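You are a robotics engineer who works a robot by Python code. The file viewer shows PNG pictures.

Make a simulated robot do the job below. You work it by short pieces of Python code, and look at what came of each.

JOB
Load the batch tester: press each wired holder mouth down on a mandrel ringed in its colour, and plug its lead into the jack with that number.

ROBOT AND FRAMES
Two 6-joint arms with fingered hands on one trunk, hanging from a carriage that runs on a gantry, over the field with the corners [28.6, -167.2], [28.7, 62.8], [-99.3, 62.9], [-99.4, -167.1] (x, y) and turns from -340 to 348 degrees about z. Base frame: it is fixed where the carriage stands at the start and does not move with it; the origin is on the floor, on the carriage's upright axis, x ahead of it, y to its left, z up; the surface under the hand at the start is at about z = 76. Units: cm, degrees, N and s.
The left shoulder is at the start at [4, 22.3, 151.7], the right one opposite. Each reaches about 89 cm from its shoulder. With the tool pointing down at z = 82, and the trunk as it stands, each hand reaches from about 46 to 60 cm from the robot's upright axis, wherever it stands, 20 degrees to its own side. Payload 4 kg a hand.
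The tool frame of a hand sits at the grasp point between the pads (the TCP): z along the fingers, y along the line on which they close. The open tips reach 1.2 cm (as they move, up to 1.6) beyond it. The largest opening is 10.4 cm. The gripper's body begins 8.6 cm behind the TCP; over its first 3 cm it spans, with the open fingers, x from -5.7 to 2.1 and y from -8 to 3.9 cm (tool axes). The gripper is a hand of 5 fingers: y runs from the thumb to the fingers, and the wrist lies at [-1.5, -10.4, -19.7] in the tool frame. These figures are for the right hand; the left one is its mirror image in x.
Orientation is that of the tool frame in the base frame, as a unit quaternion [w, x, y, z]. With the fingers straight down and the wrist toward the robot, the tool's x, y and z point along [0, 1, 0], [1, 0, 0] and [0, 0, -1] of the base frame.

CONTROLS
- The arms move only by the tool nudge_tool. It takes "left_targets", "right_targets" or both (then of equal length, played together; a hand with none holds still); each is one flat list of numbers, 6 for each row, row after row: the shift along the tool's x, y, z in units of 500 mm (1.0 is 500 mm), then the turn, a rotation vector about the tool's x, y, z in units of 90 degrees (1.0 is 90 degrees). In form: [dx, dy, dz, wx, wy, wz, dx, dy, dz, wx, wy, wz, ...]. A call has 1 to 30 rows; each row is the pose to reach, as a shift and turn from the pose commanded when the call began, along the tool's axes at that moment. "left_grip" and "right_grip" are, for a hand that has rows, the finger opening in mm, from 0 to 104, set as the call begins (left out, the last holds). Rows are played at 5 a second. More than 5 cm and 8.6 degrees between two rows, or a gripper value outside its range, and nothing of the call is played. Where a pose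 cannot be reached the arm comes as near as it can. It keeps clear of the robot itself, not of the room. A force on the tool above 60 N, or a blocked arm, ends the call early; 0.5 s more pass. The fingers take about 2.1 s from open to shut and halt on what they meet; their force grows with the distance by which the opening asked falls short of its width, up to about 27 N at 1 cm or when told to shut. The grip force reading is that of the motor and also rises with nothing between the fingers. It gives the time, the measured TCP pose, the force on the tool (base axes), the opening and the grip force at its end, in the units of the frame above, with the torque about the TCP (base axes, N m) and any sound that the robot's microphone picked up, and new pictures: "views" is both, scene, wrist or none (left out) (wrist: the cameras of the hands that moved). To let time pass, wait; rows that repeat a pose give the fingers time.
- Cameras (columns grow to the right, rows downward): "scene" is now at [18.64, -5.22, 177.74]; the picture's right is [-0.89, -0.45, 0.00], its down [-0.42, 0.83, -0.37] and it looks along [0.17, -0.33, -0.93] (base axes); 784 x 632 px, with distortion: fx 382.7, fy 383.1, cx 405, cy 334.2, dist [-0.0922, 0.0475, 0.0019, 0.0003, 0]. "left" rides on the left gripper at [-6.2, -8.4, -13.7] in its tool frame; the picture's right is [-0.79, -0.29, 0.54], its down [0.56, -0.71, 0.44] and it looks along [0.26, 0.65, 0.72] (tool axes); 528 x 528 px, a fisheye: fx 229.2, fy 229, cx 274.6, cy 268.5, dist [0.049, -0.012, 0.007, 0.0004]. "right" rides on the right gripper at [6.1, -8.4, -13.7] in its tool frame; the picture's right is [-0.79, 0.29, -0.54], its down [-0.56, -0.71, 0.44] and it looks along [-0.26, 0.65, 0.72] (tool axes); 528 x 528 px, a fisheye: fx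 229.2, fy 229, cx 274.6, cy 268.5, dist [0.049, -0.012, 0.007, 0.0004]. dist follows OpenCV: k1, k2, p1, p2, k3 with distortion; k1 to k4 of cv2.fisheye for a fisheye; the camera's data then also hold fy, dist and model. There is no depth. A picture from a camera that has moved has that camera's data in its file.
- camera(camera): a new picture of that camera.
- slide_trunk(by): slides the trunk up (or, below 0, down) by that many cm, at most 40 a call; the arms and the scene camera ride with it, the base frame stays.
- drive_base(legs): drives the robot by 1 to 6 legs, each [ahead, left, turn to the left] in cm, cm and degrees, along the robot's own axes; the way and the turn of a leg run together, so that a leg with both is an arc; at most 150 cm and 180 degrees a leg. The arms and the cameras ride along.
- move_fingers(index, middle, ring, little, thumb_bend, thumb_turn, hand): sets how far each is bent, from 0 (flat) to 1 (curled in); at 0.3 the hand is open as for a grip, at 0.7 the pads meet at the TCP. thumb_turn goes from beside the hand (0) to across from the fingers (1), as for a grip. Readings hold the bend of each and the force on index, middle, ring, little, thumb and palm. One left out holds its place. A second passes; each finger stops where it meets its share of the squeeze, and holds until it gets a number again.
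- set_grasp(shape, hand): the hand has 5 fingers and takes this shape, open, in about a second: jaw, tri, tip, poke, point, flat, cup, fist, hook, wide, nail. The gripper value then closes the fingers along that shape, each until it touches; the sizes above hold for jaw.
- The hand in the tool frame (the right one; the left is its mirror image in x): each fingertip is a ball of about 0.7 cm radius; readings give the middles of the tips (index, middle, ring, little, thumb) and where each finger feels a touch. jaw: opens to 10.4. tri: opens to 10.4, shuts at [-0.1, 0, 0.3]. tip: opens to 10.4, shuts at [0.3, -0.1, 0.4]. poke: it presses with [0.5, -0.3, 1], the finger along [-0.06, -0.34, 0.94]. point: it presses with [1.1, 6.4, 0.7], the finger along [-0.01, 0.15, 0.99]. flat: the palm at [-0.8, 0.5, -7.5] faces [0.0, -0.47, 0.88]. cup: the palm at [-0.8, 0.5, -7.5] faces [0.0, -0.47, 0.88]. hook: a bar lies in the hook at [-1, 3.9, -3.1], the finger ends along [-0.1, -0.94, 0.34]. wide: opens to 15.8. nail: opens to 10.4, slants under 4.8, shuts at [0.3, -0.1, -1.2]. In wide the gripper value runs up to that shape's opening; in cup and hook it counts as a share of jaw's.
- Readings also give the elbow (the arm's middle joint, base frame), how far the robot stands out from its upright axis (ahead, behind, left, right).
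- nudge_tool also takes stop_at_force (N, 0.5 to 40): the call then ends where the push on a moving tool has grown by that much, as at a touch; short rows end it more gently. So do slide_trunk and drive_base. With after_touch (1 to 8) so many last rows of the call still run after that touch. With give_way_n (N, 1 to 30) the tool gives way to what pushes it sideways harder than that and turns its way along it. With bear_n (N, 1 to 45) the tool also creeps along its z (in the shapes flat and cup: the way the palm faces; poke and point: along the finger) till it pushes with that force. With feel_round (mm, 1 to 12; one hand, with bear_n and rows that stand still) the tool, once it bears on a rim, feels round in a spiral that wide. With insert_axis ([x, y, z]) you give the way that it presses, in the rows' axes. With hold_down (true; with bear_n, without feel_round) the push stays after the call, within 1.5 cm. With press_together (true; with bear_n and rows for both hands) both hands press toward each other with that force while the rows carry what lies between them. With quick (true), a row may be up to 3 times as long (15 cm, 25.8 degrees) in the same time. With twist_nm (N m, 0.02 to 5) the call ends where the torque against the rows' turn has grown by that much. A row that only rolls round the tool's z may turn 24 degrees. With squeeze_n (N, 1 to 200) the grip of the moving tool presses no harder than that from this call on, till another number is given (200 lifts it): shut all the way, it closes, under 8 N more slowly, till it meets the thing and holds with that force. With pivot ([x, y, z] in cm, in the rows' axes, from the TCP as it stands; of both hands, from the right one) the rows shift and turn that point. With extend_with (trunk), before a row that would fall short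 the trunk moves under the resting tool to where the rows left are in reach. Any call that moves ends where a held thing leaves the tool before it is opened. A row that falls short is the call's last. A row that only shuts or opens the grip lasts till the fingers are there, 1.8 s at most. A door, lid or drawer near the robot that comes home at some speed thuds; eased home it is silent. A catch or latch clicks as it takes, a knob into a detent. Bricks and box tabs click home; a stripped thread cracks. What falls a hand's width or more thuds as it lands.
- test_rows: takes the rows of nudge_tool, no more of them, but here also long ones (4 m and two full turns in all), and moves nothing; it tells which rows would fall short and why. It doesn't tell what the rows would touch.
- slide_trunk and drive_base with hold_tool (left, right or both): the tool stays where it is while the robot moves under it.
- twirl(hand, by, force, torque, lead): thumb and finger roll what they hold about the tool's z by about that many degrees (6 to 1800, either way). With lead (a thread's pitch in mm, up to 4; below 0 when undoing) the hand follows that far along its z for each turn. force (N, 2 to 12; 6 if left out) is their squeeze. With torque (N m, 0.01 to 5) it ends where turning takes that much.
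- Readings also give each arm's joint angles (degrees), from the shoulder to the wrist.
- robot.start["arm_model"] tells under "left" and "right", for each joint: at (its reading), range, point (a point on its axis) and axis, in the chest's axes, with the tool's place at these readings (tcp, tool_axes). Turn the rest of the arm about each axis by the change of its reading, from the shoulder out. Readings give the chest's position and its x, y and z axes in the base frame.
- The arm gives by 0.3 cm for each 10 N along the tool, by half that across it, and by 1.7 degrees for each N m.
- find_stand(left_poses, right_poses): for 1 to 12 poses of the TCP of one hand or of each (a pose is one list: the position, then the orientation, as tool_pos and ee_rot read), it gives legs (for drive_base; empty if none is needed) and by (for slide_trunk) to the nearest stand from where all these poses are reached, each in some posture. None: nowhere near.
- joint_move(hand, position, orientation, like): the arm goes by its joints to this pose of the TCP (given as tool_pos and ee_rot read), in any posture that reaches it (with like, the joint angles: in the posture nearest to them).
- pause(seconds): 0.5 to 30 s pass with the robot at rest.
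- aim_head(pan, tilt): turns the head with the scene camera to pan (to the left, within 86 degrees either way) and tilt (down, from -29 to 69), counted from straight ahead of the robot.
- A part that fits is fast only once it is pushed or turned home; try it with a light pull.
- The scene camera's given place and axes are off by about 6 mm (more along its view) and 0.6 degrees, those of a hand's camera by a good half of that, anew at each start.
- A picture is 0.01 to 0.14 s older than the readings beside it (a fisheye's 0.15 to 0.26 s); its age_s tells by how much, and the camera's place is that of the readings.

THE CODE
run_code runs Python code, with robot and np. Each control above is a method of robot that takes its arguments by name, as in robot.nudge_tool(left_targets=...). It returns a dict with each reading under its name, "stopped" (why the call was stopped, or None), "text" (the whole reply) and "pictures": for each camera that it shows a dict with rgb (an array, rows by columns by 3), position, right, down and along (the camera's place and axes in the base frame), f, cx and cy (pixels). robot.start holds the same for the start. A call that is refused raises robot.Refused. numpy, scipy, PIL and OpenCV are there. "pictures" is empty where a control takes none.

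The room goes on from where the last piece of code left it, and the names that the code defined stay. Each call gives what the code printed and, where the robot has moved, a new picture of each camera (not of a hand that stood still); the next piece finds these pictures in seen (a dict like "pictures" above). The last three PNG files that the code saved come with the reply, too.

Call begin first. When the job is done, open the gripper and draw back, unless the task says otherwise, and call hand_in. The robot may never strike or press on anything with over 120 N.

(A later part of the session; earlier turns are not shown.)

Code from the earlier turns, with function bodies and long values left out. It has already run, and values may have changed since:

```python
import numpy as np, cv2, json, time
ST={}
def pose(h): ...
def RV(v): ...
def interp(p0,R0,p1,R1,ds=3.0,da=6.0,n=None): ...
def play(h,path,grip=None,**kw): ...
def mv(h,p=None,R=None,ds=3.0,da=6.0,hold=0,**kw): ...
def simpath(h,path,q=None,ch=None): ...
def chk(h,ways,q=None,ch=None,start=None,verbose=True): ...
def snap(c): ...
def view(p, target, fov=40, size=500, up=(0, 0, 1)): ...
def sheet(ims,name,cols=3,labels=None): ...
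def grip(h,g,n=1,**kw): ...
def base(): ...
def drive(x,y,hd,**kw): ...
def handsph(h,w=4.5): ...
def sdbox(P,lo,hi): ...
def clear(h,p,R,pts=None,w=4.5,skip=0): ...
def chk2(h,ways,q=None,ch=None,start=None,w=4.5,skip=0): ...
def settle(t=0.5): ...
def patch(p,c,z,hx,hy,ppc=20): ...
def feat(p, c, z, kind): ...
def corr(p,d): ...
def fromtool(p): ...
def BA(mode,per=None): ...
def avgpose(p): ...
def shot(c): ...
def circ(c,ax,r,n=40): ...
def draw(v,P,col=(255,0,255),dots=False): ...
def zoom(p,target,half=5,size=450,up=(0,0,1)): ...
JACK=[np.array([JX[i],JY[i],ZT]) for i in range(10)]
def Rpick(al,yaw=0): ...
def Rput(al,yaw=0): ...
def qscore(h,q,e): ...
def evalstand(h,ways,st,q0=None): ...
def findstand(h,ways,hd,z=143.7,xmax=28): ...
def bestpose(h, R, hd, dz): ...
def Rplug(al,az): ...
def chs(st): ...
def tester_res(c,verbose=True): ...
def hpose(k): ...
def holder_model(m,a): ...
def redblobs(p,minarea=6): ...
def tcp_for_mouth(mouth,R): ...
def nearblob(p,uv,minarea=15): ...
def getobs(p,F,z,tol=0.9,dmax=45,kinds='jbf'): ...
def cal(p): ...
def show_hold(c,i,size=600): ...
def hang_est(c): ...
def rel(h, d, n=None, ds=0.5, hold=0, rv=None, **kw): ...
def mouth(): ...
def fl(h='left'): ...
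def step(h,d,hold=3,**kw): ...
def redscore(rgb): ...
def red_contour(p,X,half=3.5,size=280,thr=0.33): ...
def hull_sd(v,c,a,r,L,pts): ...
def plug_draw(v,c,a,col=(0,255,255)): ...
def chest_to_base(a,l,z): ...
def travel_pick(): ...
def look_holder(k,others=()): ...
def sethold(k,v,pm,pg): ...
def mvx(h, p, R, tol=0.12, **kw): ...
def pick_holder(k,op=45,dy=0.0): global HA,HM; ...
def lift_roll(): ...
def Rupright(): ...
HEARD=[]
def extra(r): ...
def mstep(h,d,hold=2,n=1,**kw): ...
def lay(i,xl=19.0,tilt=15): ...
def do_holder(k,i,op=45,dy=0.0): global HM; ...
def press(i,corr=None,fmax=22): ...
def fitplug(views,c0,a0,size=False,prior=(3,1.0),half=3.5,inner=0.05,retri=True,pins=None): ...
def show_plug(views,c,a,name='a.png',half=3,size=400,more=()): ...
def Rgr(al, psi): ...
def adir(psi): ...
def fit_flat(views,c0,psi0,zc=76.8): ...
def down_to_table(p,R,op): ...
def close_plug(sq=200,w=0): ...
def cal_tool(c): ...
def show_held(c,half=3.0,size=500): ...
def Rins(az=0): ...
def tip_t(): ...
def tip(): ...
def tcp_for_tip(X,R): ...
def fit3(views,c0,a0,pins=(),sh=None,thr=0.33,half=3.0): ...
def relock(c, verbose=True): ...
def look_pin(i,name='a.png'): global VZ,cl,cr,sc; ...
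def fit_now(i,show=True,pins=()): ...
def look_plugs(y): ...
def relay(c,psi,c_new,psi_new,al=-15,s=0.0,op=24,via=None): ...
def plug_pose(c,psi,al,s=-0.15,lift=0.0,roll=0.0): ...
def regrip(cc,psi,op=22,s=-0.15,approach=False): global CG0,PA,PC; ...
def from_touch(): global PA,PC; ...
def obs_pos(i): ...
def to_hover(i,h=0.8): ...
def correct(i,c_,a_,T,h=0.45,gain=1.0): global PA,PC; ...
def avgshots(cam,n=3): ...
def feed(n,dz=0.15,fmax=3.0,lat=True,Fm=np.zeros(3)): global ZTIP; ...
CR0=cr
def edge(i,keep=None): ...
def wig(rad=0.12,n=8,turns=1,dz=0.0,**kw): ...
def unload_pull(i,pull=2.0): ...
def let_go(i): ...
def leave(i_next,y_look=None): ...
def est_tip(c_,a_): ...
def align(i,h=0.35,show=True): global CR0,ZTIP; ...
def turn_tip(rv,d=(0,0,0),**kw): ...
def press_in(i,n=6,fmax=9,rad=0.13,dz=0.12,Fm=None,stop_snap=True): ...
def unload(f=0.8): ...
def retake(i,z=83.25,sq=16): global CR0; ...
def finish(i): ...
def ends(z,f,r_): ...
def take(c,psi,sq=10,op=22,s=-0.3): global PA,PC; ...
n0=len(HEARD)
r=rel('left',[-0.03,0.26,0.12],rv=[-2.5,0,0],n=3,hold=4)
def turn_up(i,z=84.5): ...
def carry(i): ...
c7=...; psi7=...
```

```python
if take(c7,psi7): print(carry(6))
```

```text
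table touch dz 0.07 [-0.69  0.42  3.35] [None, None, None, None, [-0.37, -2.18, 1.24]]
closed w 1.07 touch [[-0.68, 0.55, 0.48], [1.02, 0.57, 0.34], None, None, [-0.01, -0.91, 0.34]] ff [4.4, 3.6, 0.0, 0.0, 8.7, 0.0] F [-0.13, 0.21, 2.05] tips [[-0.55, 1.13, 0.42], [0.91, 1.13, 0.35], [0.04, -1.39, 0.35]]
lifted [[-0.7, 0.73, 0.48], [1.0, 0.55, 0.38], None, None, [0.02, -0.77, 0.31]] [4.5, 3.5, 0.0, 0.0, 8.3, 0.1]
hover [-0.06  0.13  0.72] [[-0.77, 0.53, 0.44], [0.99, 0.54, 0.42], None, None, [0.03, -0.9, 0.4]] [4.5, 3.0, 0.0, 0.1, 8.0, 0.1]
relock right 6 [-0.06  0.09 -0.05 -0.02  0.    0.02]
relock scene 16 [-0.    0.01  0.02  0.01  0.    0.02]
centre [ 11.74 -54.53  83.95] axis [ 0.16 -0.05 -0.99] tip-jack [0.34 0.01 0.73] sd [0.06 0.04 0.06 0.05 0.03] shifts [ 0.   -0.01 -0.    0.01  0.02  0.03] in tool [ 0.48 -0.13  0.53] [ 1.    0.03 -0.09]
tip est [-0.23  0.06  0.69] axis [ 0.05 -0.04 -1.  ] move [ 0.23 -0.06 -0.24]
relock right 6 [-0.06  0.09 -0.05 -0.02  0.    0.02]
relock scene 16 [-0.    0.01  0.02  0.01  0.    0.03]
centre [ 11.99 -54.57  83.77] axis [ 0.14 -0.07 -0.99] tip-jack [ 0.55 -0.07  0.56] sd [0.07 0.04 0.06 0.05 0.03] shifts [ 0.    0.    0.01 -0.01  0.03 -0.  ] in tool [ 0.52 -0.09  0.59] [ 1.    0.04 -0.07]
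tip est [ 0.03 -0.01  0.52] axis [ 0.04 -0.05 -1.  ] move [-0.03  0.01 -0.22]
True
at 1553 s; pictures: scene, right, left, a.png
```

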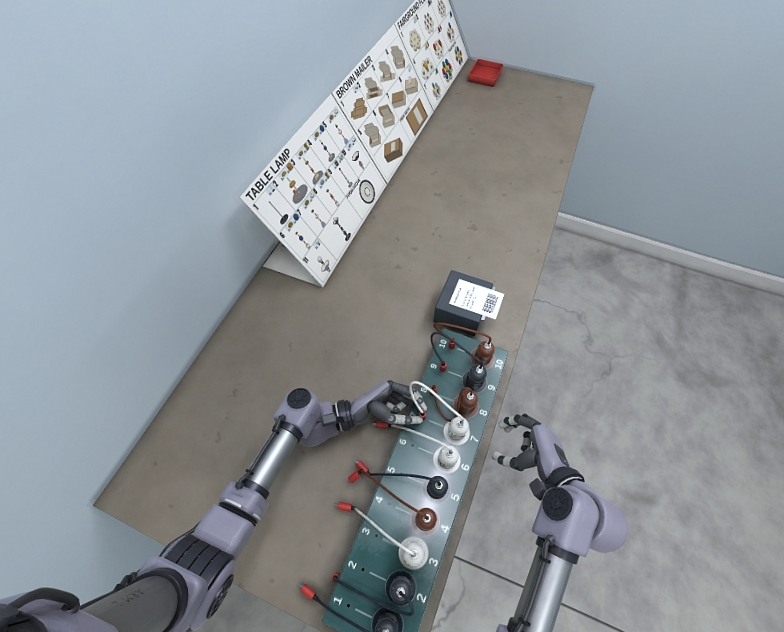

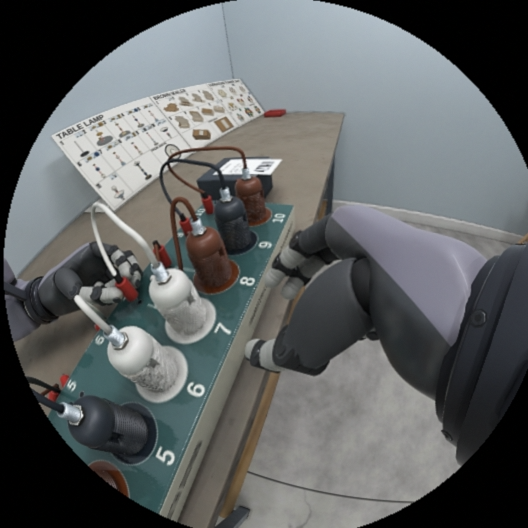

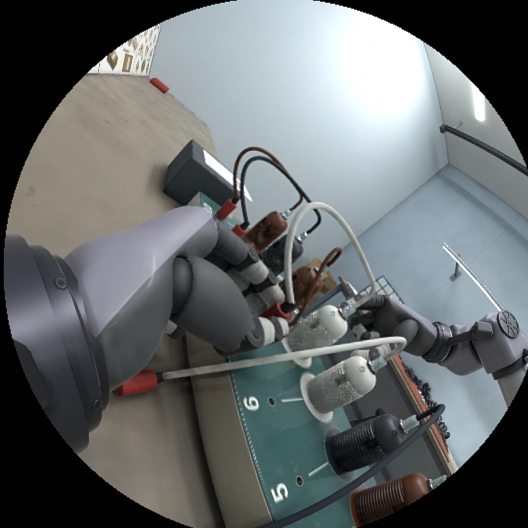

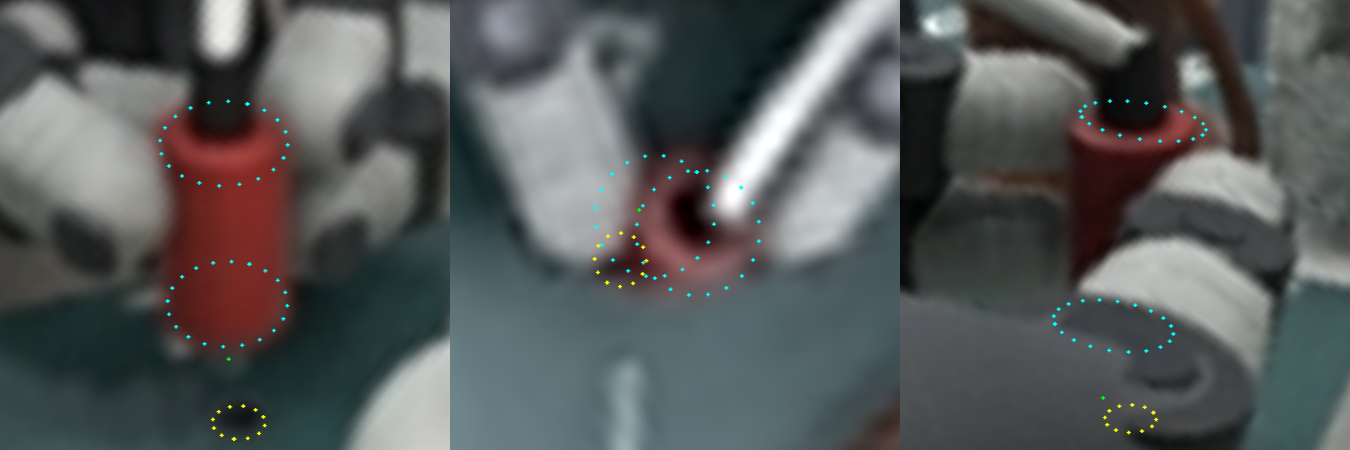

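```python
def edge(i,keep=None):
    c=dict(CR0); c['rgb']=shot('right')['rgb']
    v=zoom(c,JACK[i]+[0,0,1.2],3,600); a=np.array(v['rgb']).astype(float)
    red=(a[...,0]-a[...,1])/(a[...,0]+a[...,1]+10)
    m=red>0.22; m[:, :190]=0; m[:,405:]=0; m[470:]=0
    prof=red[:,280:320].mean(1); rows=np.where(prof[200:470]>0.15)[0]+200
    b=int(rows.max()) if len(rows) else -1
    def cen(y0,y1):
        xs=np.where(m[max(y0,0):max(y1,1)].mean(0)>0.5)[0]; return (int(xs.min()),int(xs.max())) if len(xs) else None
    if keep is not None: keep.append(v)
    return b,cen(b-255,b-235),cen(b-60,b-45)
def lean(e):
    if e[1] is None or e[2] is None or not(115<e[1][1]-e[1][0]<165 and 120<e[2][1]-e[2][0]<160): return None
    return np.mean(e[1])-np.mean(e[2])
def press_in(i,n=6,fmax=9,rad=0.13,dz=0.12,Fm=None,zstop=82.45,until=None):
    n0=len(HEARD); K=[]
    Fm=np.array(ST['left_mean force']) if Fm is None else Fm; e=edge(i)
    for k in range(n):
        l=np.clip(Fm[:2]*0.05,-0.1,0.1)*(np.abs(Fm[:2])>0.6); t=lean(e)
        if t is not None: l[1]=np.clip(0.4*l[1]+0.007*(t+4),-0.1,0.1)
        p0,R0=pose('left'); path=[]; d=dz if Fm[2]<fmax else 0.0
        for j in range(8):
            a=2*np.pi*j/8; path.append((p0+[l[0]+rad*np.cos(a),l[1]+rad*np.sin(a),-d*(j+1)/8],R0))
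        path+=[(p0+[l[0],l[1],-d],R0)]*4
        r=play('left',path); Tt=r.get('left_touch')
        if r['stopped']: break
        Fm=np.array(r['left_mean force']); e=edge(i,K)
        print(pose('left')[0],Fm,'ff',[ST['left_finger forces'][j] for j in(0,1,2,4)],'tz',[None if (Tt is None or Tt[j] is None) else Tt[j][2] for j in(0,1,4)],'edge',e[0],'lean',lean(e))
        if len(HEARD)>n0 or pose('left')[0][2]<zstop or (until and e[0]>=until and Fm[2]>3): break
    if K: sheet(K[-3:],'b.png',3)
    return len(HEARD)>n0
r=rel('left',[0,-0.08,0],n=1,hold=2); print(edge(6))
Fm,r=feed(7,dz=0.12,fmax=2.3)
if not r['stopped']: press_in(6,5,fmax=4.5,until=388)
```

```text
(332, (218, 368), (224, 365))
cmd 0.18 tcp z 83.95 F [-0.14  0.21 -0.24] T [-0.04, -0.02, 0.01] ff [5.1, 3.1, 0.1, 0.0, 8.2] tz [0.42, 0.42, 0.35]
cmd 0.06 tcp z 83.66 F [-0.08 -0.32  0.12] T [0.0, 0.04, -0.03] ff [4.7, 3.0, 0.0, 0.1, 7.6] tz [0.47, 0.51, 0.38]
cmd -0.06 tcp z 83.76 F [ 0.39 -0.67  0.35] T [-0.03, -0.02, 0.0] ff [4.7, 3.5, 0.1, 0.1, 7.8] tz [0.41, 0.5, 0.44]
cmd -0.18 tcp z 83.59 F [ 0.19 -0.26  1.21] T [-0.01, 0.01, 0.0] ff [4.3, 3.9, 0.1, 0.0, 7.9] tz [0.47, 0.46, 0.45]
cmd -0.30 tcp z 83.52 F [ 0.34 -0.04  1.75] T [0.01, 0.0, 0.0] ff [4.5, 3.7, 0.0, 0.1, 8.0] tz [0.46, 0.52, 0.41]
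cmd -0.42 tcp z 83.51 F [ 0.46 -0.44  3.18] T [-0.01, 0.02, 0.02] ff [4.6, 3.6, 0.0, 0.1, 8.1] tz [0.44, 0.52, 0.35]
[ 12.49 -54.89  83.37] [ 0.8  -0.27  3.39] ff [4.6, 4.0, 0.0, 8.2] tz [0.53, 0.52, 0.42] edge 390 lean 0.5
at 1563 s; pictures: scene, left, b.png
```

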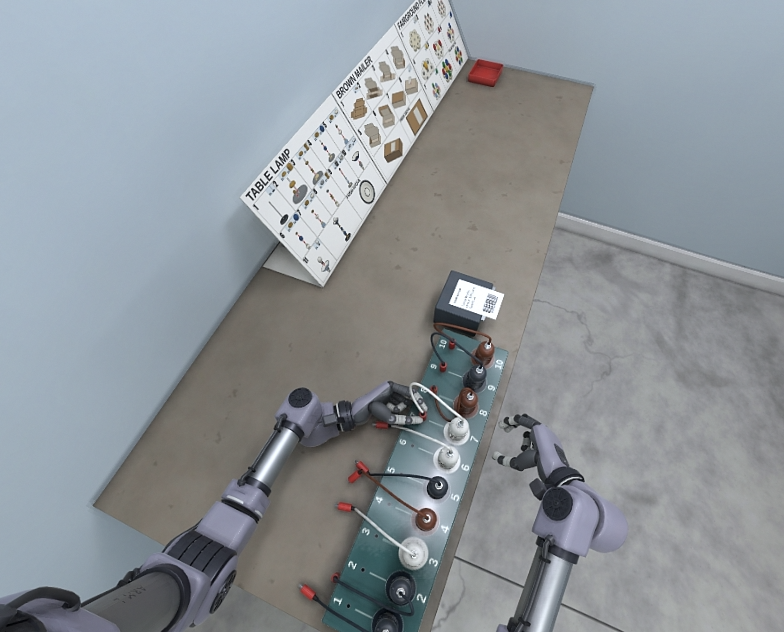

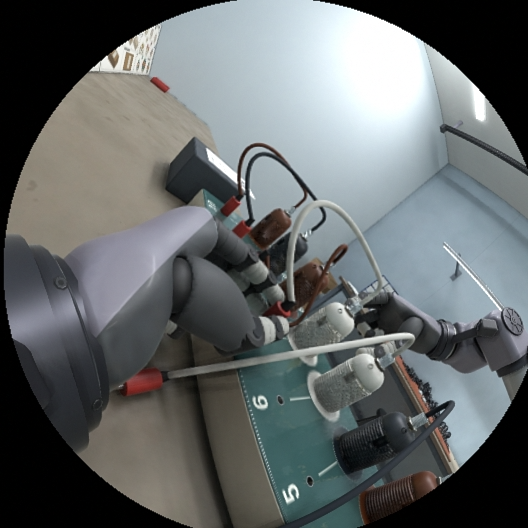

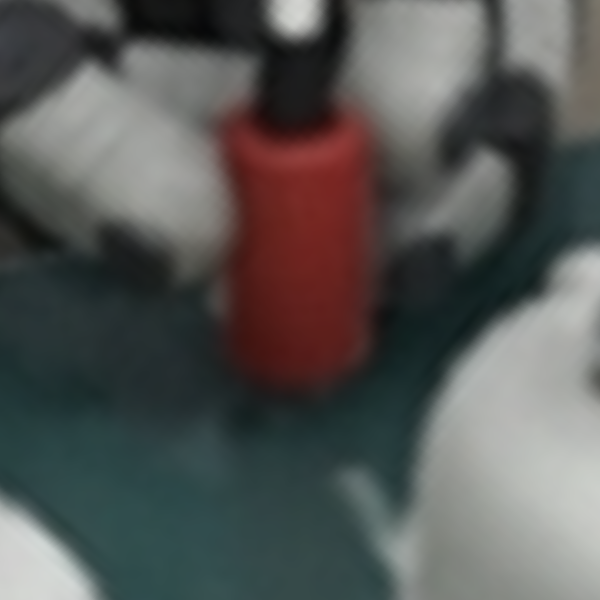

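```python
def home(i):
    press_in(i,1,fmax=4.5)
    if not retake(i,z=83.3): return False
    ok=press_in(i,11,fmax=11); print('snap',ok)
    if ok: finish(i)
    return ok
print(home(6))
```

```text
[ 12.57 -54.88  83.21] [ 0.95 -0.86  3.99] ff [4.6, 4.5, 0.1, 8.4] tz [0.34, 0.55, 0.27] edge 394 lean -6.5
unloaded [0.27 0.06 0.86] (392, (218, 365), (229, 367))
free (390, (217, 387), (231, 368)) None
retake move [-0.29  0.01 -0.  ] [ 1.37 -1.88 -0.1 ]
(390, (216, 385), (231, 367))
closed w 1.0 touch [[-0.64, 0.85, 0.26], [0.99, 0.69, 0.37], None, None, [0.02, -0.64, 0.16]] ff [7.7, 6.2, 0.0, 0.0, 14.9, 0.0] F [-0.1, 0.27, 0.08] tips [[-0.69, 1.23, 0.45], [1.03, 1.26, 0.24], [-0.02, -1.17, 0.35]]
[-0.44  0.81  0.54] (384, (232, 369), (237, 375))
[ 12.25 -54.82  83.37] [-0.59  0.12  3.15] ff [7.8, 7.0, 0.0, 14.2] tz [0.32, 0.38, 0.22] edge 388 lean -4.0
[ 12.24 -54.85  83.34] [-1.11 -0.38  3.63] ff [7.6, 7.1, 0.1, 14.7] tz [0.28, 0.3, 0.23] edge 389 lean -2.5
[ 12.27 -54.74  83.35] [-0.89  0.23  5.54] ff [7.8, 6.4, 0.0, 14.6] tz [0.31, 0.27, 0.25] edge 391 lean -3.5
[ 12.12 -54.83  83.16] [1.33 1.38 9.11] ff [8.1, 6.4, 0.0, 15.8] tz [0.34, 0.43, 0.24] edge 398 lean -1.0
[ 12.12 -54.85  83.03] [-0.09 -0.04  8.16] ff [8.0, 6.8, 0.0, 15.1] tz [0.31, 0.41, 0.19] edge 401 lean -11.0
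[ 12.21 -54.83  83.05] [ 1.06  1.5  11.53] ff [8.0, 6.4, 0.0, 16.1] tz [0.3, 0.39, 0.29] edge 405 lean 2.0
[ 12.2  -54.84  82.96] [-1.16  1.93 11.62] ff [7.8, 6.2, 0.1, 15.9] tz [0.27, 0.38, 0.33] edge 403 lean -4.0
[ 12.15 -54.79  82.94] [-0.78  0.48  8.37] ff [7.6, 6.4, 0.0, 14.7] tz [0.34, 0.39, 0.28] edge 414 lean -10.0
   > heard snap
[ 12.18 -54.97  82.82] [-0.16  1.1   8.68] ff [7.6, 6.2, 0.0, 15.0] tz [0.34, 0.41, 0.33] edge 418 lean -7.0
snap True
bottom [ 12.17 -54.94  82.78] [-0.23 -0.4   9.3 ] [7.8, 6.7, 0.0, 0.0, 14.2, 0.0] 422
   [ 12.16 -54.93  82.81] [-0.15 -0.51  5.94]
   [ 12.11 -54.74  82.72] [-0.84 -0.98  3.01]
   [ 12.09 -54.73  82.74] [ 0.05 -1.8  -0.15]
   [ 12.24 -54.7   82.96] [-0.13 -1.17  0.43]
   [ 12.07 -54.68  82.95] [ 0.36 -0.78 -0.21]
   [ 12.2  -54.72  83.05] [-0.23 -0.41 -2.83]
  after pull (415, (221, 352), (234, 379)) [ 0.15  0.07 -0.05] (413, (229, 364), (237, 377))
relock right 5 [-0.1   0.04 -0.03 -0.02  0.    0.04]
relock scene 16 [-0.    0.01  0.02  0.01  0.    0.02]
relock left 3 [-0.02 -0.03  0.01  0.01 -0.    0.01]
True
at 1615 s; pictures: scene, left, b.png, a.png
```

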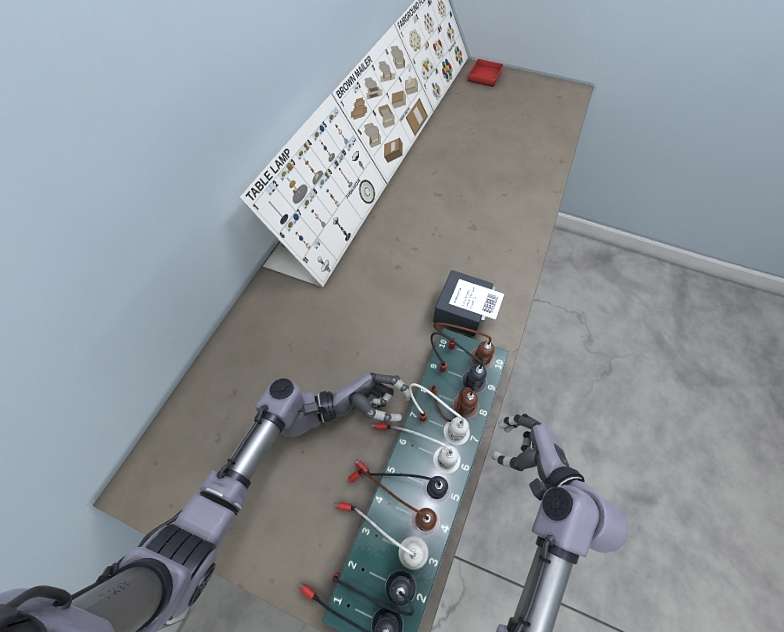

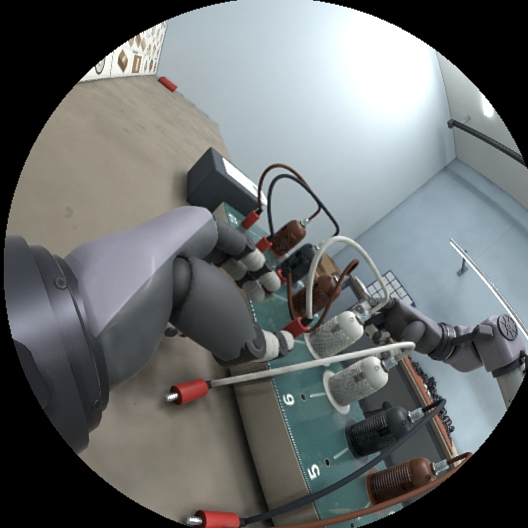

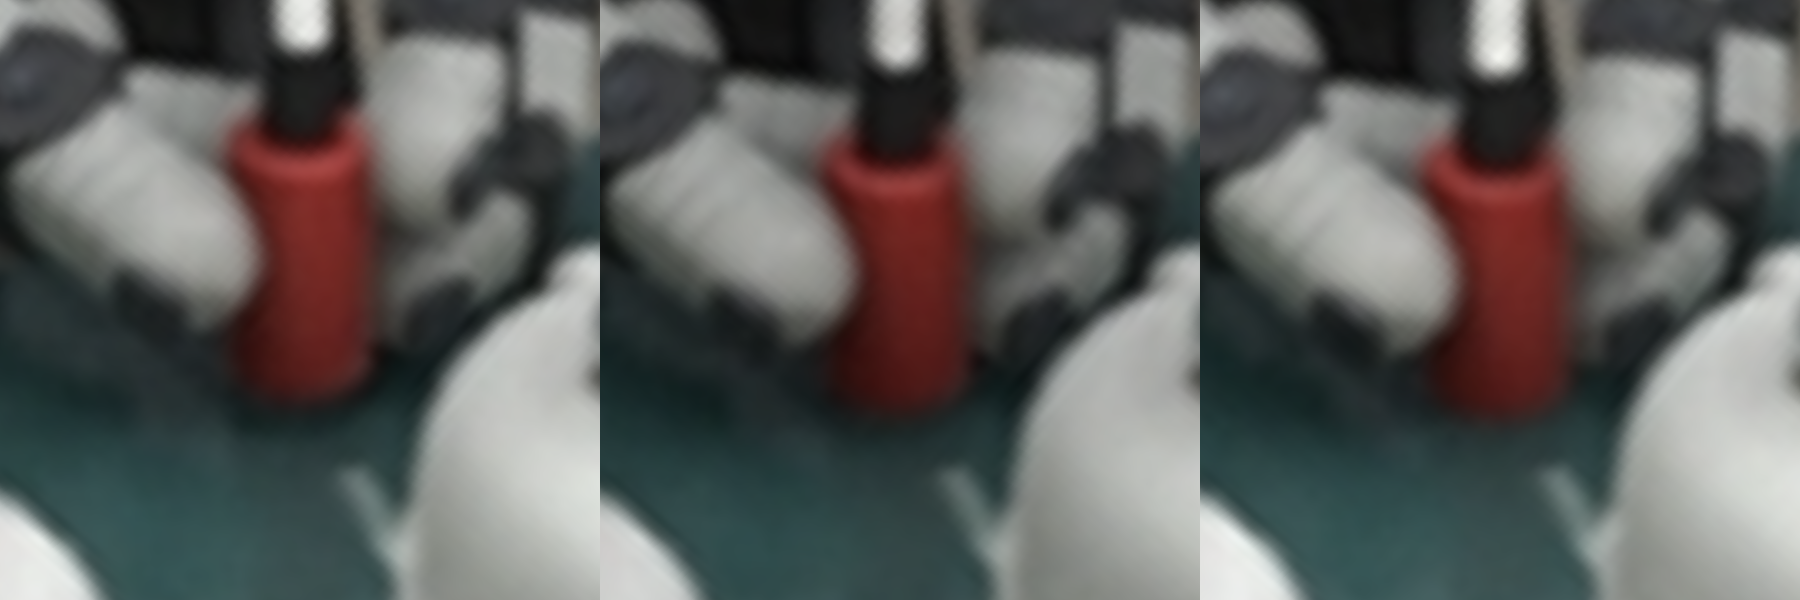

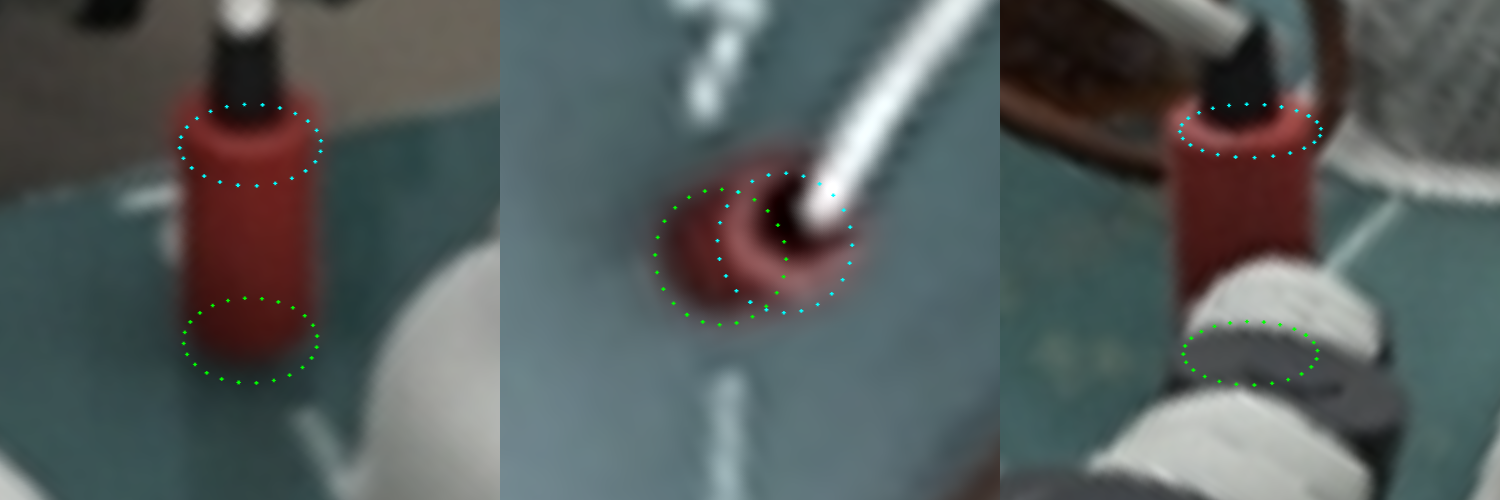

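```python
def finish(i):
    Fm=np.array(ST['left_mean force'])
    for k in range(3):
        if Fm[2]>9: break
        l=np.clip(Fm[:2]*0.05,-0.08,0.08)*(np.abs(Fm[:2])>0.6)
        Fm,r=mstep('left',[l[0],l[1],-0.09],hold=4); print('bottom',pose('left')[0],Fm,edge(i)[0])
    Fm=unload_pull(i,1.5)
    for k in range(5):
        Fm,r=mstep('left',[0,0,-0.1],hold=3)
        if Fm[2]>3.5: break
    print('pressed back',Fm,edge(i)[0]); unload(); let_go(i)
if leave(5):
    Vs=look_plugs(-49)
    c6,psi6,e=fit_flat(Vs,(19.9,-51.3),17); print(c6,psi6,e)
    show_plug(Vs,c6,adir(psi6),more=[zoom(v,[17,-48,78],10,400) for v in Vs])
```

```text
base [ -8.   -4.6 -89.9]
[ 19.81 -50.71  76.8 ] 17.9481012209651 0.01948344124682871
at 1633 s; pictures: scene, right, left, a.png
```

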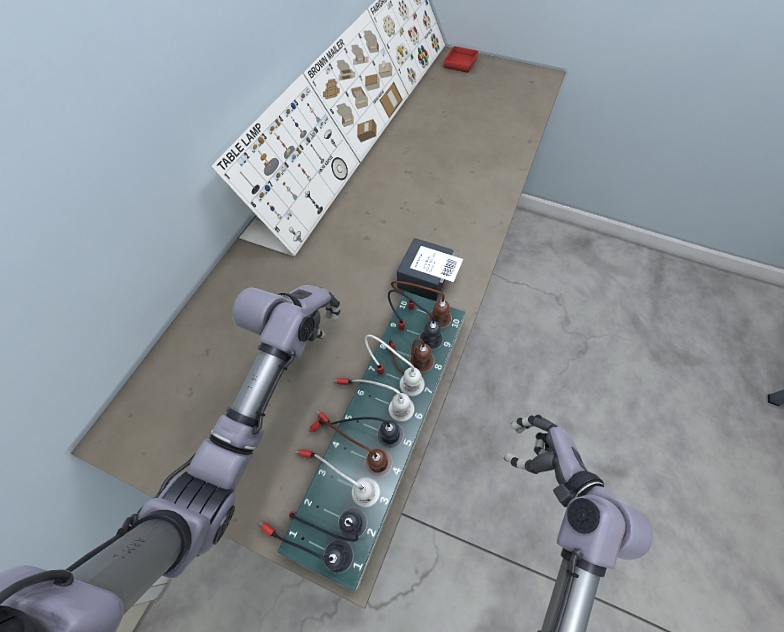

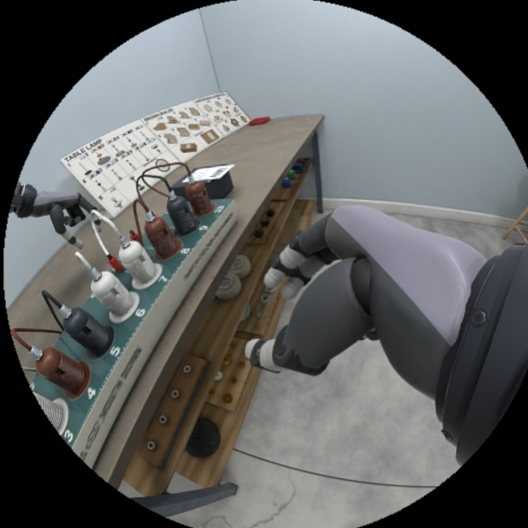

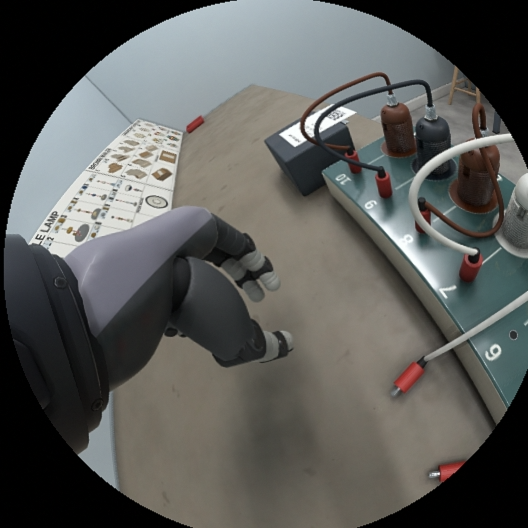

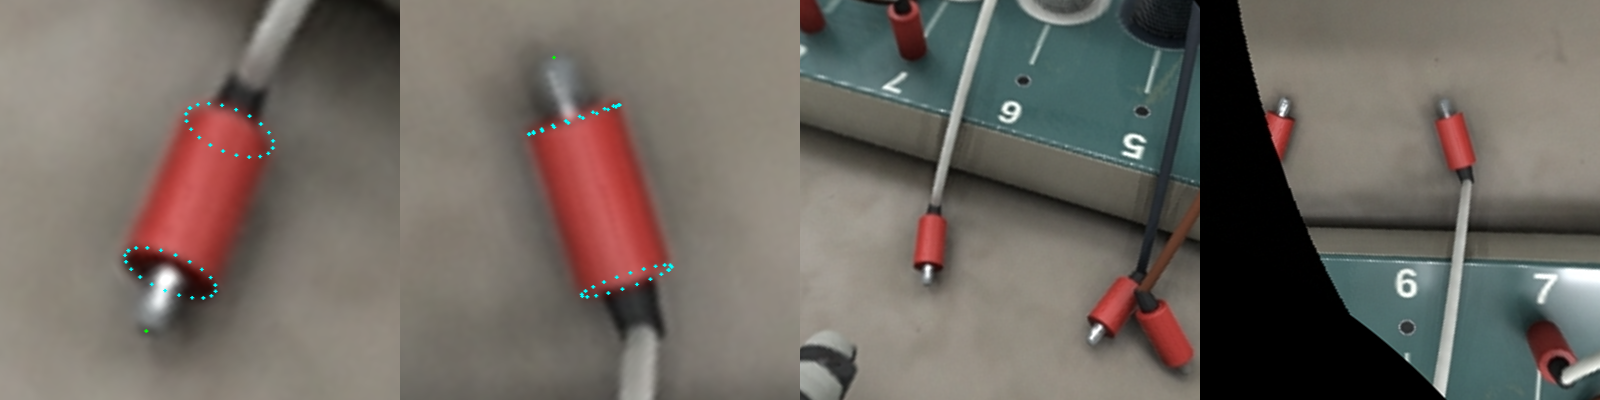

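```python
ok=relay(c6,psi6,(19.7,-49.3),-5,al=-18,s=0.0,op=24); print(ok)
if ok:
    Vs=look_plugs(-47)
    c6,psi6,e=fit_flat(Vs,(19.7,-49.3),0); print(c6,psi6,e)
    show_plug(Vs,c6,adir(psi6),more=[zoom(v,[17,-46,78],10,400) for v in Vs])
```

```text
table touch dz -0.04 [-0.19 -0.23  1.15] [None, [1.36, 1.64, 1.11], None, None, None]
closed w 1.1 touch [[-0.59, 0.6, 0.57], [1.14, 0.73, 0.46], None, None, [0.19, -0.64, 0.44]] ff [2.9, 3.9, 0.0, 0.0, 6.3, 0.0] F [0.02, -0.38, 1.57] tips [[-0.58, 1.09, 0.34], [1.06, 1.15, 0.23], [0.04, -1.38, 0.17]]
True
[ 19.88 -49.67  76.8 ] -2.687362764816487 0.020700696465193905
at 1654 s; pictures: scene, left, a.png
```

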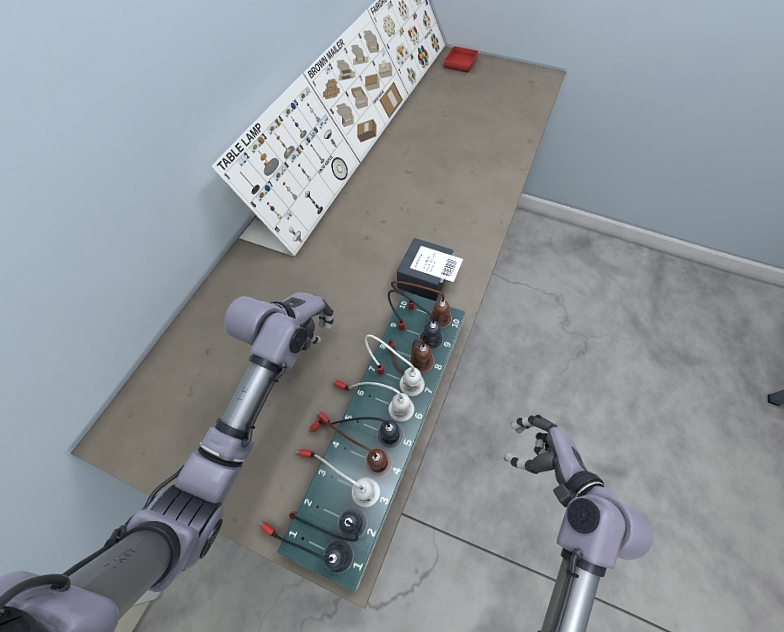

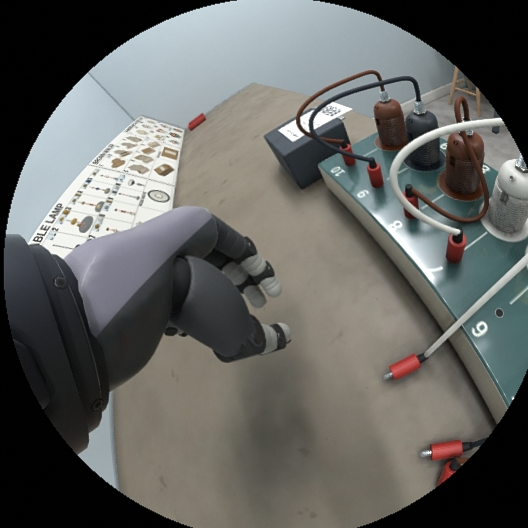

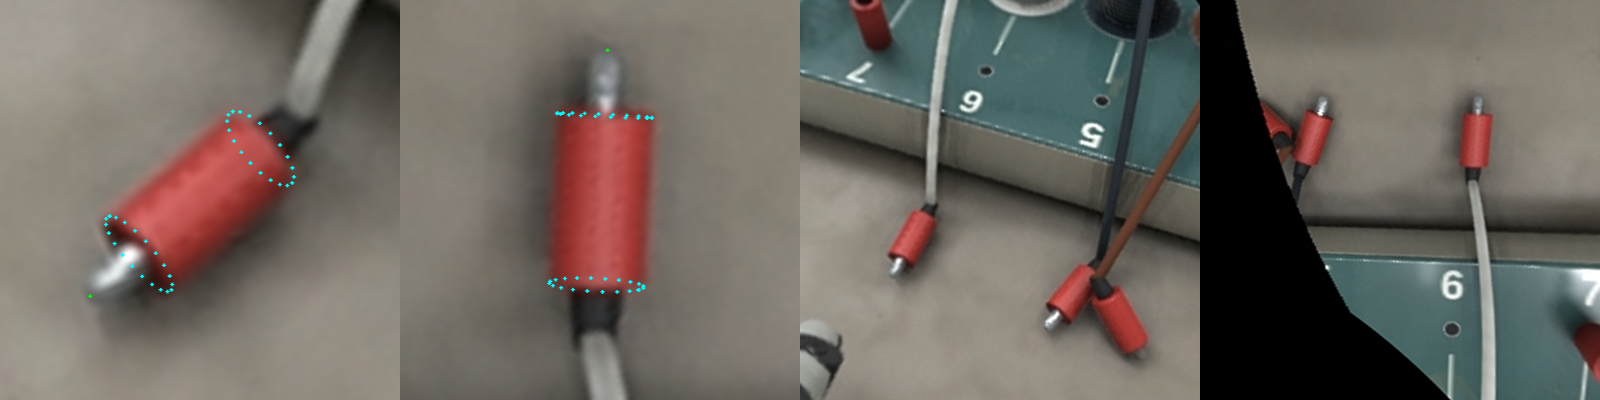

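```python
if take(c6,psi6): print(carry(5))
```

```text
table touch dz -0.06 [-0.27  0.93  2.19] [None, None, None, None, [-0.39, -2.24, 1.19]]
closed w 0.93 touch [[-0.69, 0.76, 0.42], [0.99, 0.66, 0.4], None, None, [0.0, -0.82, 0.42]] ff [4.4, 4.4, 0.0, 0.0, 10.3, 0.0] F [-0.37, 0.9, 2.73] tips [[-0.68, 1.29, 0.48], [0.97, 1.22, 0.42], [-0.02, -1.24, 0.36]]
lifted [[-0.71, 0.82, 0.49], [1.1, 0.7, 0.52], None, None, [0.13, -0.77, 0.43]] [4.2, 4.5, 0.0, 0.1, 8.7, 0.0]
hover [ 0.06 -0.04  0.89] [[-0.76, 0.68, 0.39], [0.97, 0.61, 0.53], None, None, [0.11, -0.77, 0.32]] [4.2, 4.3, 0.0, 0.1, 8.7, 0.1]
relock right 6 [-0.02  0.06 -0.03 -0.01  0.    0.01]
relock scene 17 [-0.    0.02  0.01  0.01  0.01  0.04]
centre [ 11.82 -48.79  83.96] axis [ 0.1  -0.03 -1.  ] tip-jack [ 0.28 -0.2   0.72] sd [0.06 0.04 0.06 0.05 0.03] shifts [ 0.   -0.   -0.    0.01  0.02  0.03] in tool [ 0.56 -0.05  0.59] [ 1.    0.   -0.02]
tip est [-0.14 -0.17  0.71] axis [ 0.03 -0.02 -1.  ] move [ 0.14  0.17 -0.26]
relock right 6 [-0.02  0.06 -0.04 -0.01  0.    0.01]
relock scene 17 [0.   0.02 0.01 0.01 0.01 0.04]
centre [ 12.07 -48.6   83.53] axis [ 0.1  -0.03 -0.99] tip-jack [ 0.55 -0.03  0.3 ] sd [0.06 0.04 0.06 0.05 0.03] shifts [ 0.   -0.01 -0.    0.01  0.02  0.03] in tool [0.58 0.02 0.62] [ 1.    0.02 -0.03]
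tip est [0.12 0.01 0.28] axis [ 0.03 -0.02 -1.  ] move [-0.12 -0.01  0.02]
True
at 1682 s; pictures: scene, right, left, a.png
```

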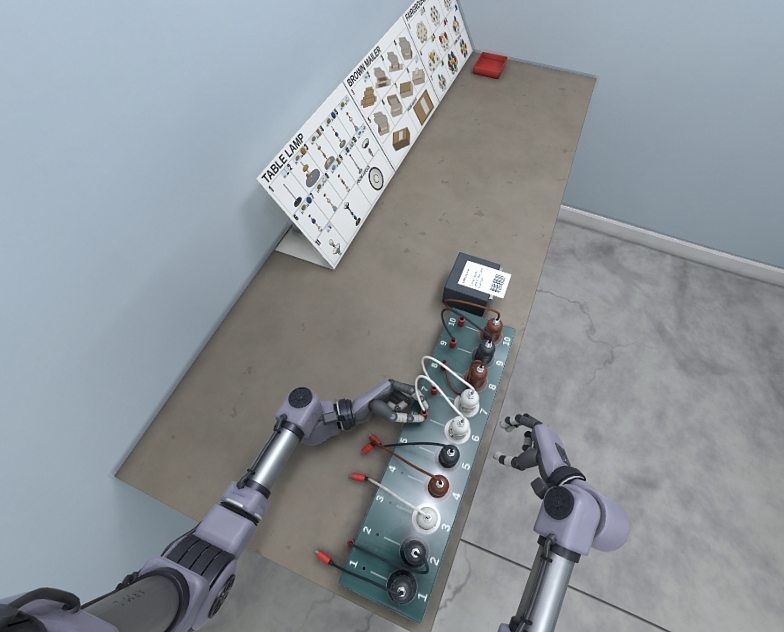

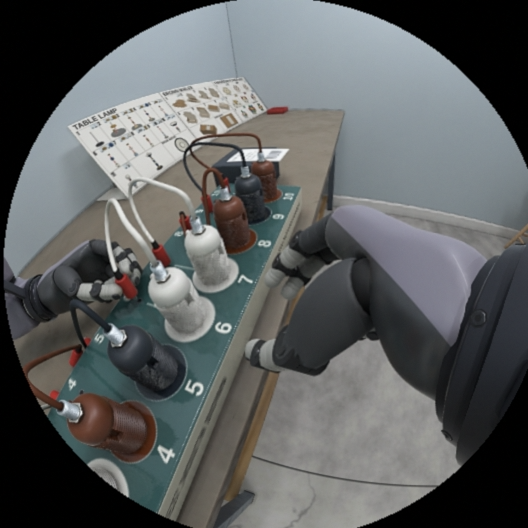

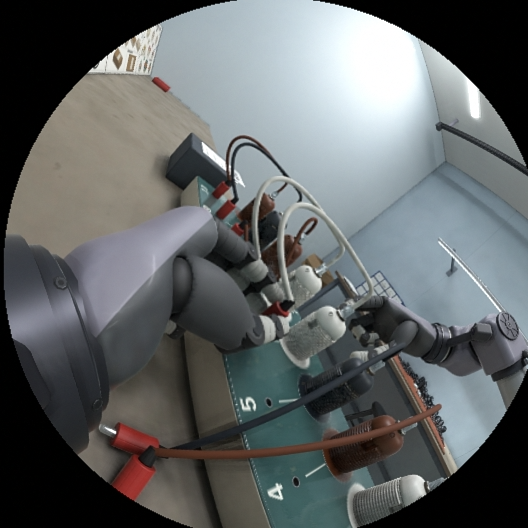

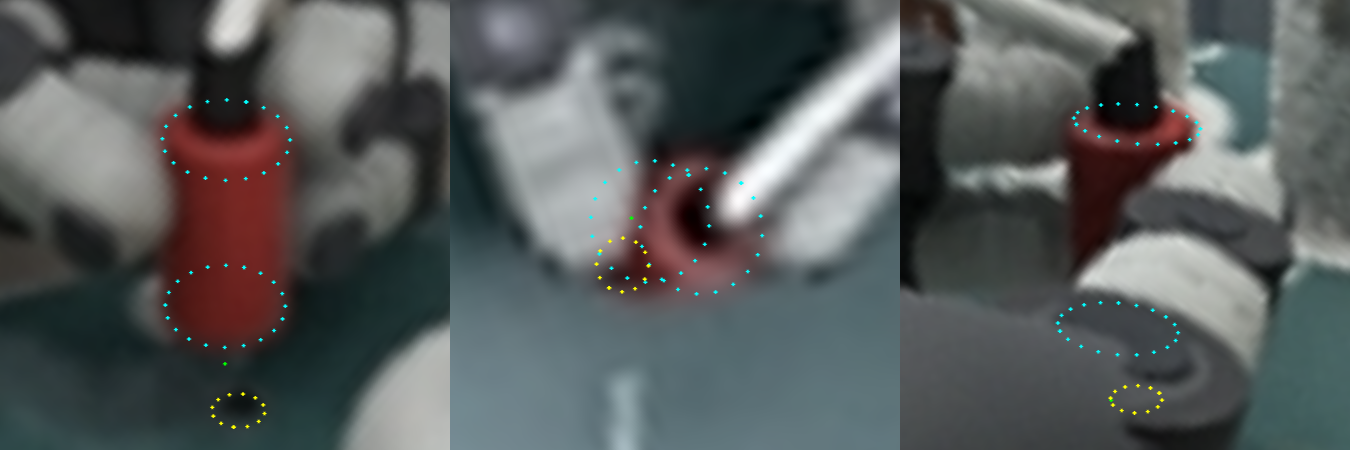

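```python
def enter(i):
    e=edge(i); print(e)
    if e[2] is not None and 120<e[2][1]-e[2][0]<160:
        dy=np.clip((np.mean(e[2])-301)*0.01,-0.15,0.15)
        if abs(dy)>0.03: rel('left',[0,dy,0],n=1,hold=2); print('dy',dy,edge(i))
    Fm,r=feed(7,dz=0.12,fmax=2.3)
    if r['stopped']: return False
    press_in(i,4,fmax=4.0,until=388)
    e=edge(i); z=pose('left')[0][2]; print('entered?',e,z)
    return e[0]>=386 and z<83.5
if enter(5): print(home(5))
```

```text
(320, (222, 374), (217, 357))
dy -0.14 (322, (236, 389), (231, 371))
cmd 0.18 tcp z 84.19 F [-0.1  -0.13 -0.02] T [0.03, 0.0, 0.0] ff [4.5, 3.8, 0.0, 0.0, 8.5] tz [0.36, 0.45, 0.36]
cmd 0.06 tcp z 83.94 F [ 0.05  0.1  -0.38] T [0.0, 0.01, -0.01] ff [4.5, 3.8, 0.0, 0.0, 8.5] tz [0.46, 0.48, 0.38]
cmd -0.06 tcp z 83.94 F [ 0.19  0.25 -0.1 ] T [-0.01, 0.01, 0.03] ff [4.1, 4.6, 0.0, 0.0, 8.8] tz [0.34, 0.48, 0.42]
cmd -0.18 tcp z 83.81 F [ 0.53 -0.05  0.08] T [-0.01, -0.01, -0.02] ff [4.0, 3.7, 0.0, 0.1, 7.8] tz [0.41, 0.54, 0.35]
cmd -0.30 tcp z 83.72 F [0.41 0.17 0.81] T [0.0, 0.0, 0.0] ff [4.1, 3.5, 0.0, 0.0, 7.7] tz [0.45, 0.46, 0.4]
cmd -0.42 tcp z 83.65 F [ 0.47 -0.13  2.24] T [0.0, 0.04, 0.02] ff [4.5, 3.3, 0.0, 0.0, 7.9] tz [0.41, 0.52, 0.36]
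cmd -0.54 tcp z 83.60 F [0.09 0.29 2.32] T [0.01, 0.0, 0.0] ff [4.5, 3.1, 0.1, 0.0, 8.0] tz [0.41, 0.57, 0.35]
[ 12.49 -48.93  83.42] [ 0.76 -0.13  3.56] ff [4.9, 2.7, 0.0, 8.3] tz [0.4, 0.52, 0.38] edge 380 lean 6.0
[ 12.64 -48.72  83.3 ] [ 1.06 -0.57  4.24] ff [4.5, 4.1, 0.0, 7.9] tz [0.44, 0.51, 0.35] edge 391 lean -3.0
entered? (391, (223, 370), (228, 371)) 83.3
[ 12.57 -48.68  83.23] [ 1.47 -0.37  6.45] ff [4.7, 4.0, 0.1, 8.1] tz [0.42, 0.5, 0.46] edge 392 lean -4.5
unloaded [ 0.12 -0.34 -1.  ] (391, (219, 367), (229, 369))
free (393, (204, 377), (229, 363)) None
retake move [-0.4  -0.1  -0.07] [ 1.17 -1.89 -0.01]
(394, (196, 373), (228, 361))
closed w 0.98 touch [[-0.67, 0.7, 0.26], [0.95, 0.56, 0.4], None, None, [-0.05, -0.81, 0.21]] ff [7.1, 7.5, 0.1, 0.1, 14.2, 0.0] F [0.14, -0.28, 0.28] tips [[-0.56, 1.12, 0.42], [0.96, 1.1, 0.4], [0.02, -1.33, 0.22]]
[0.08 0.16 0.04] (390, (224, 363), (233, 376))
[ 12.17 -48.86  83.15] [-0.77 -0.58  2.44] ff [7.4, 7.5, 0.0, 14.3] tz [0.32, 0.3, 0.18] edge 385 lean -4.5
[ 12.14 -48.9   83.13] [0.64 0.41 3.23] ff [8.3, 7.5, 0.0, 15.7] tz [0.29, 0.43, 0.17] edge 387 lean -1.0
[ 12.15 -48.89  83.11] [0.38 0.55 6.17] ff [8.1, 7.4, 0.0, 16.4] tz [0.2, 0.41, 0.19] edge 388 lean 0.0
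[ 12.19 -48.89  83.16] [-0.02  0.2   8.57] ff [8.1, 7.8, 0.1, 16.4] tz [0.17, 0.35, 0.2] edge 390 lean -3.5
[ 12.13 -48.99  83.11] [-0.31  2.17 11.44] ff [8.1, 6.8, 0.1, 17.5] tz [0.27, 0.42, 0.2] edge 393 lean -2.0
[ 12.13 -48.96  83.1 ] [-0.42  1.41  9.17] ff [8.1, 7.0, 0.0, 16.7] tz [0.14, 0.46, 0.24] edge 389 lean -4.0
[ 12.17 -48.83  82.93] [ 0.02  0.54 10.74] ff [8.1, 7.3, 0.0, 16.1] tz [0.18, 0.45, 0.22] edge 395 lean -5.0
[ 12.   -48.86  82.9 ] [-1.04  0.36  8.38] ff [7.9, 7.4, 0.0, 15.9] tz [0.18, 0.39, 0.18] edge 405 lean -4.5
   > heard snap
[ 12.16 -48.82  82.66] [-0.27  0.11  8.52] ff [7.9, 7.6, 0.1, 14.8] tz [0.18, 0.34, 0.18] edge 415 lean -6.0
snap True
bottom [ 12.16 -48.86  82.63] [-0.5   1.19  9.77] 414
   [ 12.16 -48.82  82.68] [-0.56 -0.42  5.25]
   [ 12.11 -48.77  82.72] [-0.89 -1.04  1.55]
   [ 12.09 -48.73  82.74] [ 0.15 -1.47  0.98]
   [ 12.09 -48.72  82.77] [ 0.08 -1.17  0.24]
   [ 12.12 -48.85  82.86] [-0.5   0.51 -0.19]
   [ 12.12 -48.85  82.87] [-0.58  0.19 -2.5 ]
  after pull (411, (225, 358), (236, 377)) [-0.09  0.96  0.  ] (409, (230, 363), (238, 374))
pressed back [-0.77  2.    3.53] 410
relock right 6 [-0.05 -0.02  0.02  0.02  0.01  0.02]
relock scene 16 [-0.    0.03  0.    0.01  0.02  0.03]
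relock left 2 [-0.07 -0.01  0.05  0.01 -0.01  0.01]
True
at 1753 s; pictures: scene, left, b.png, a.png
```

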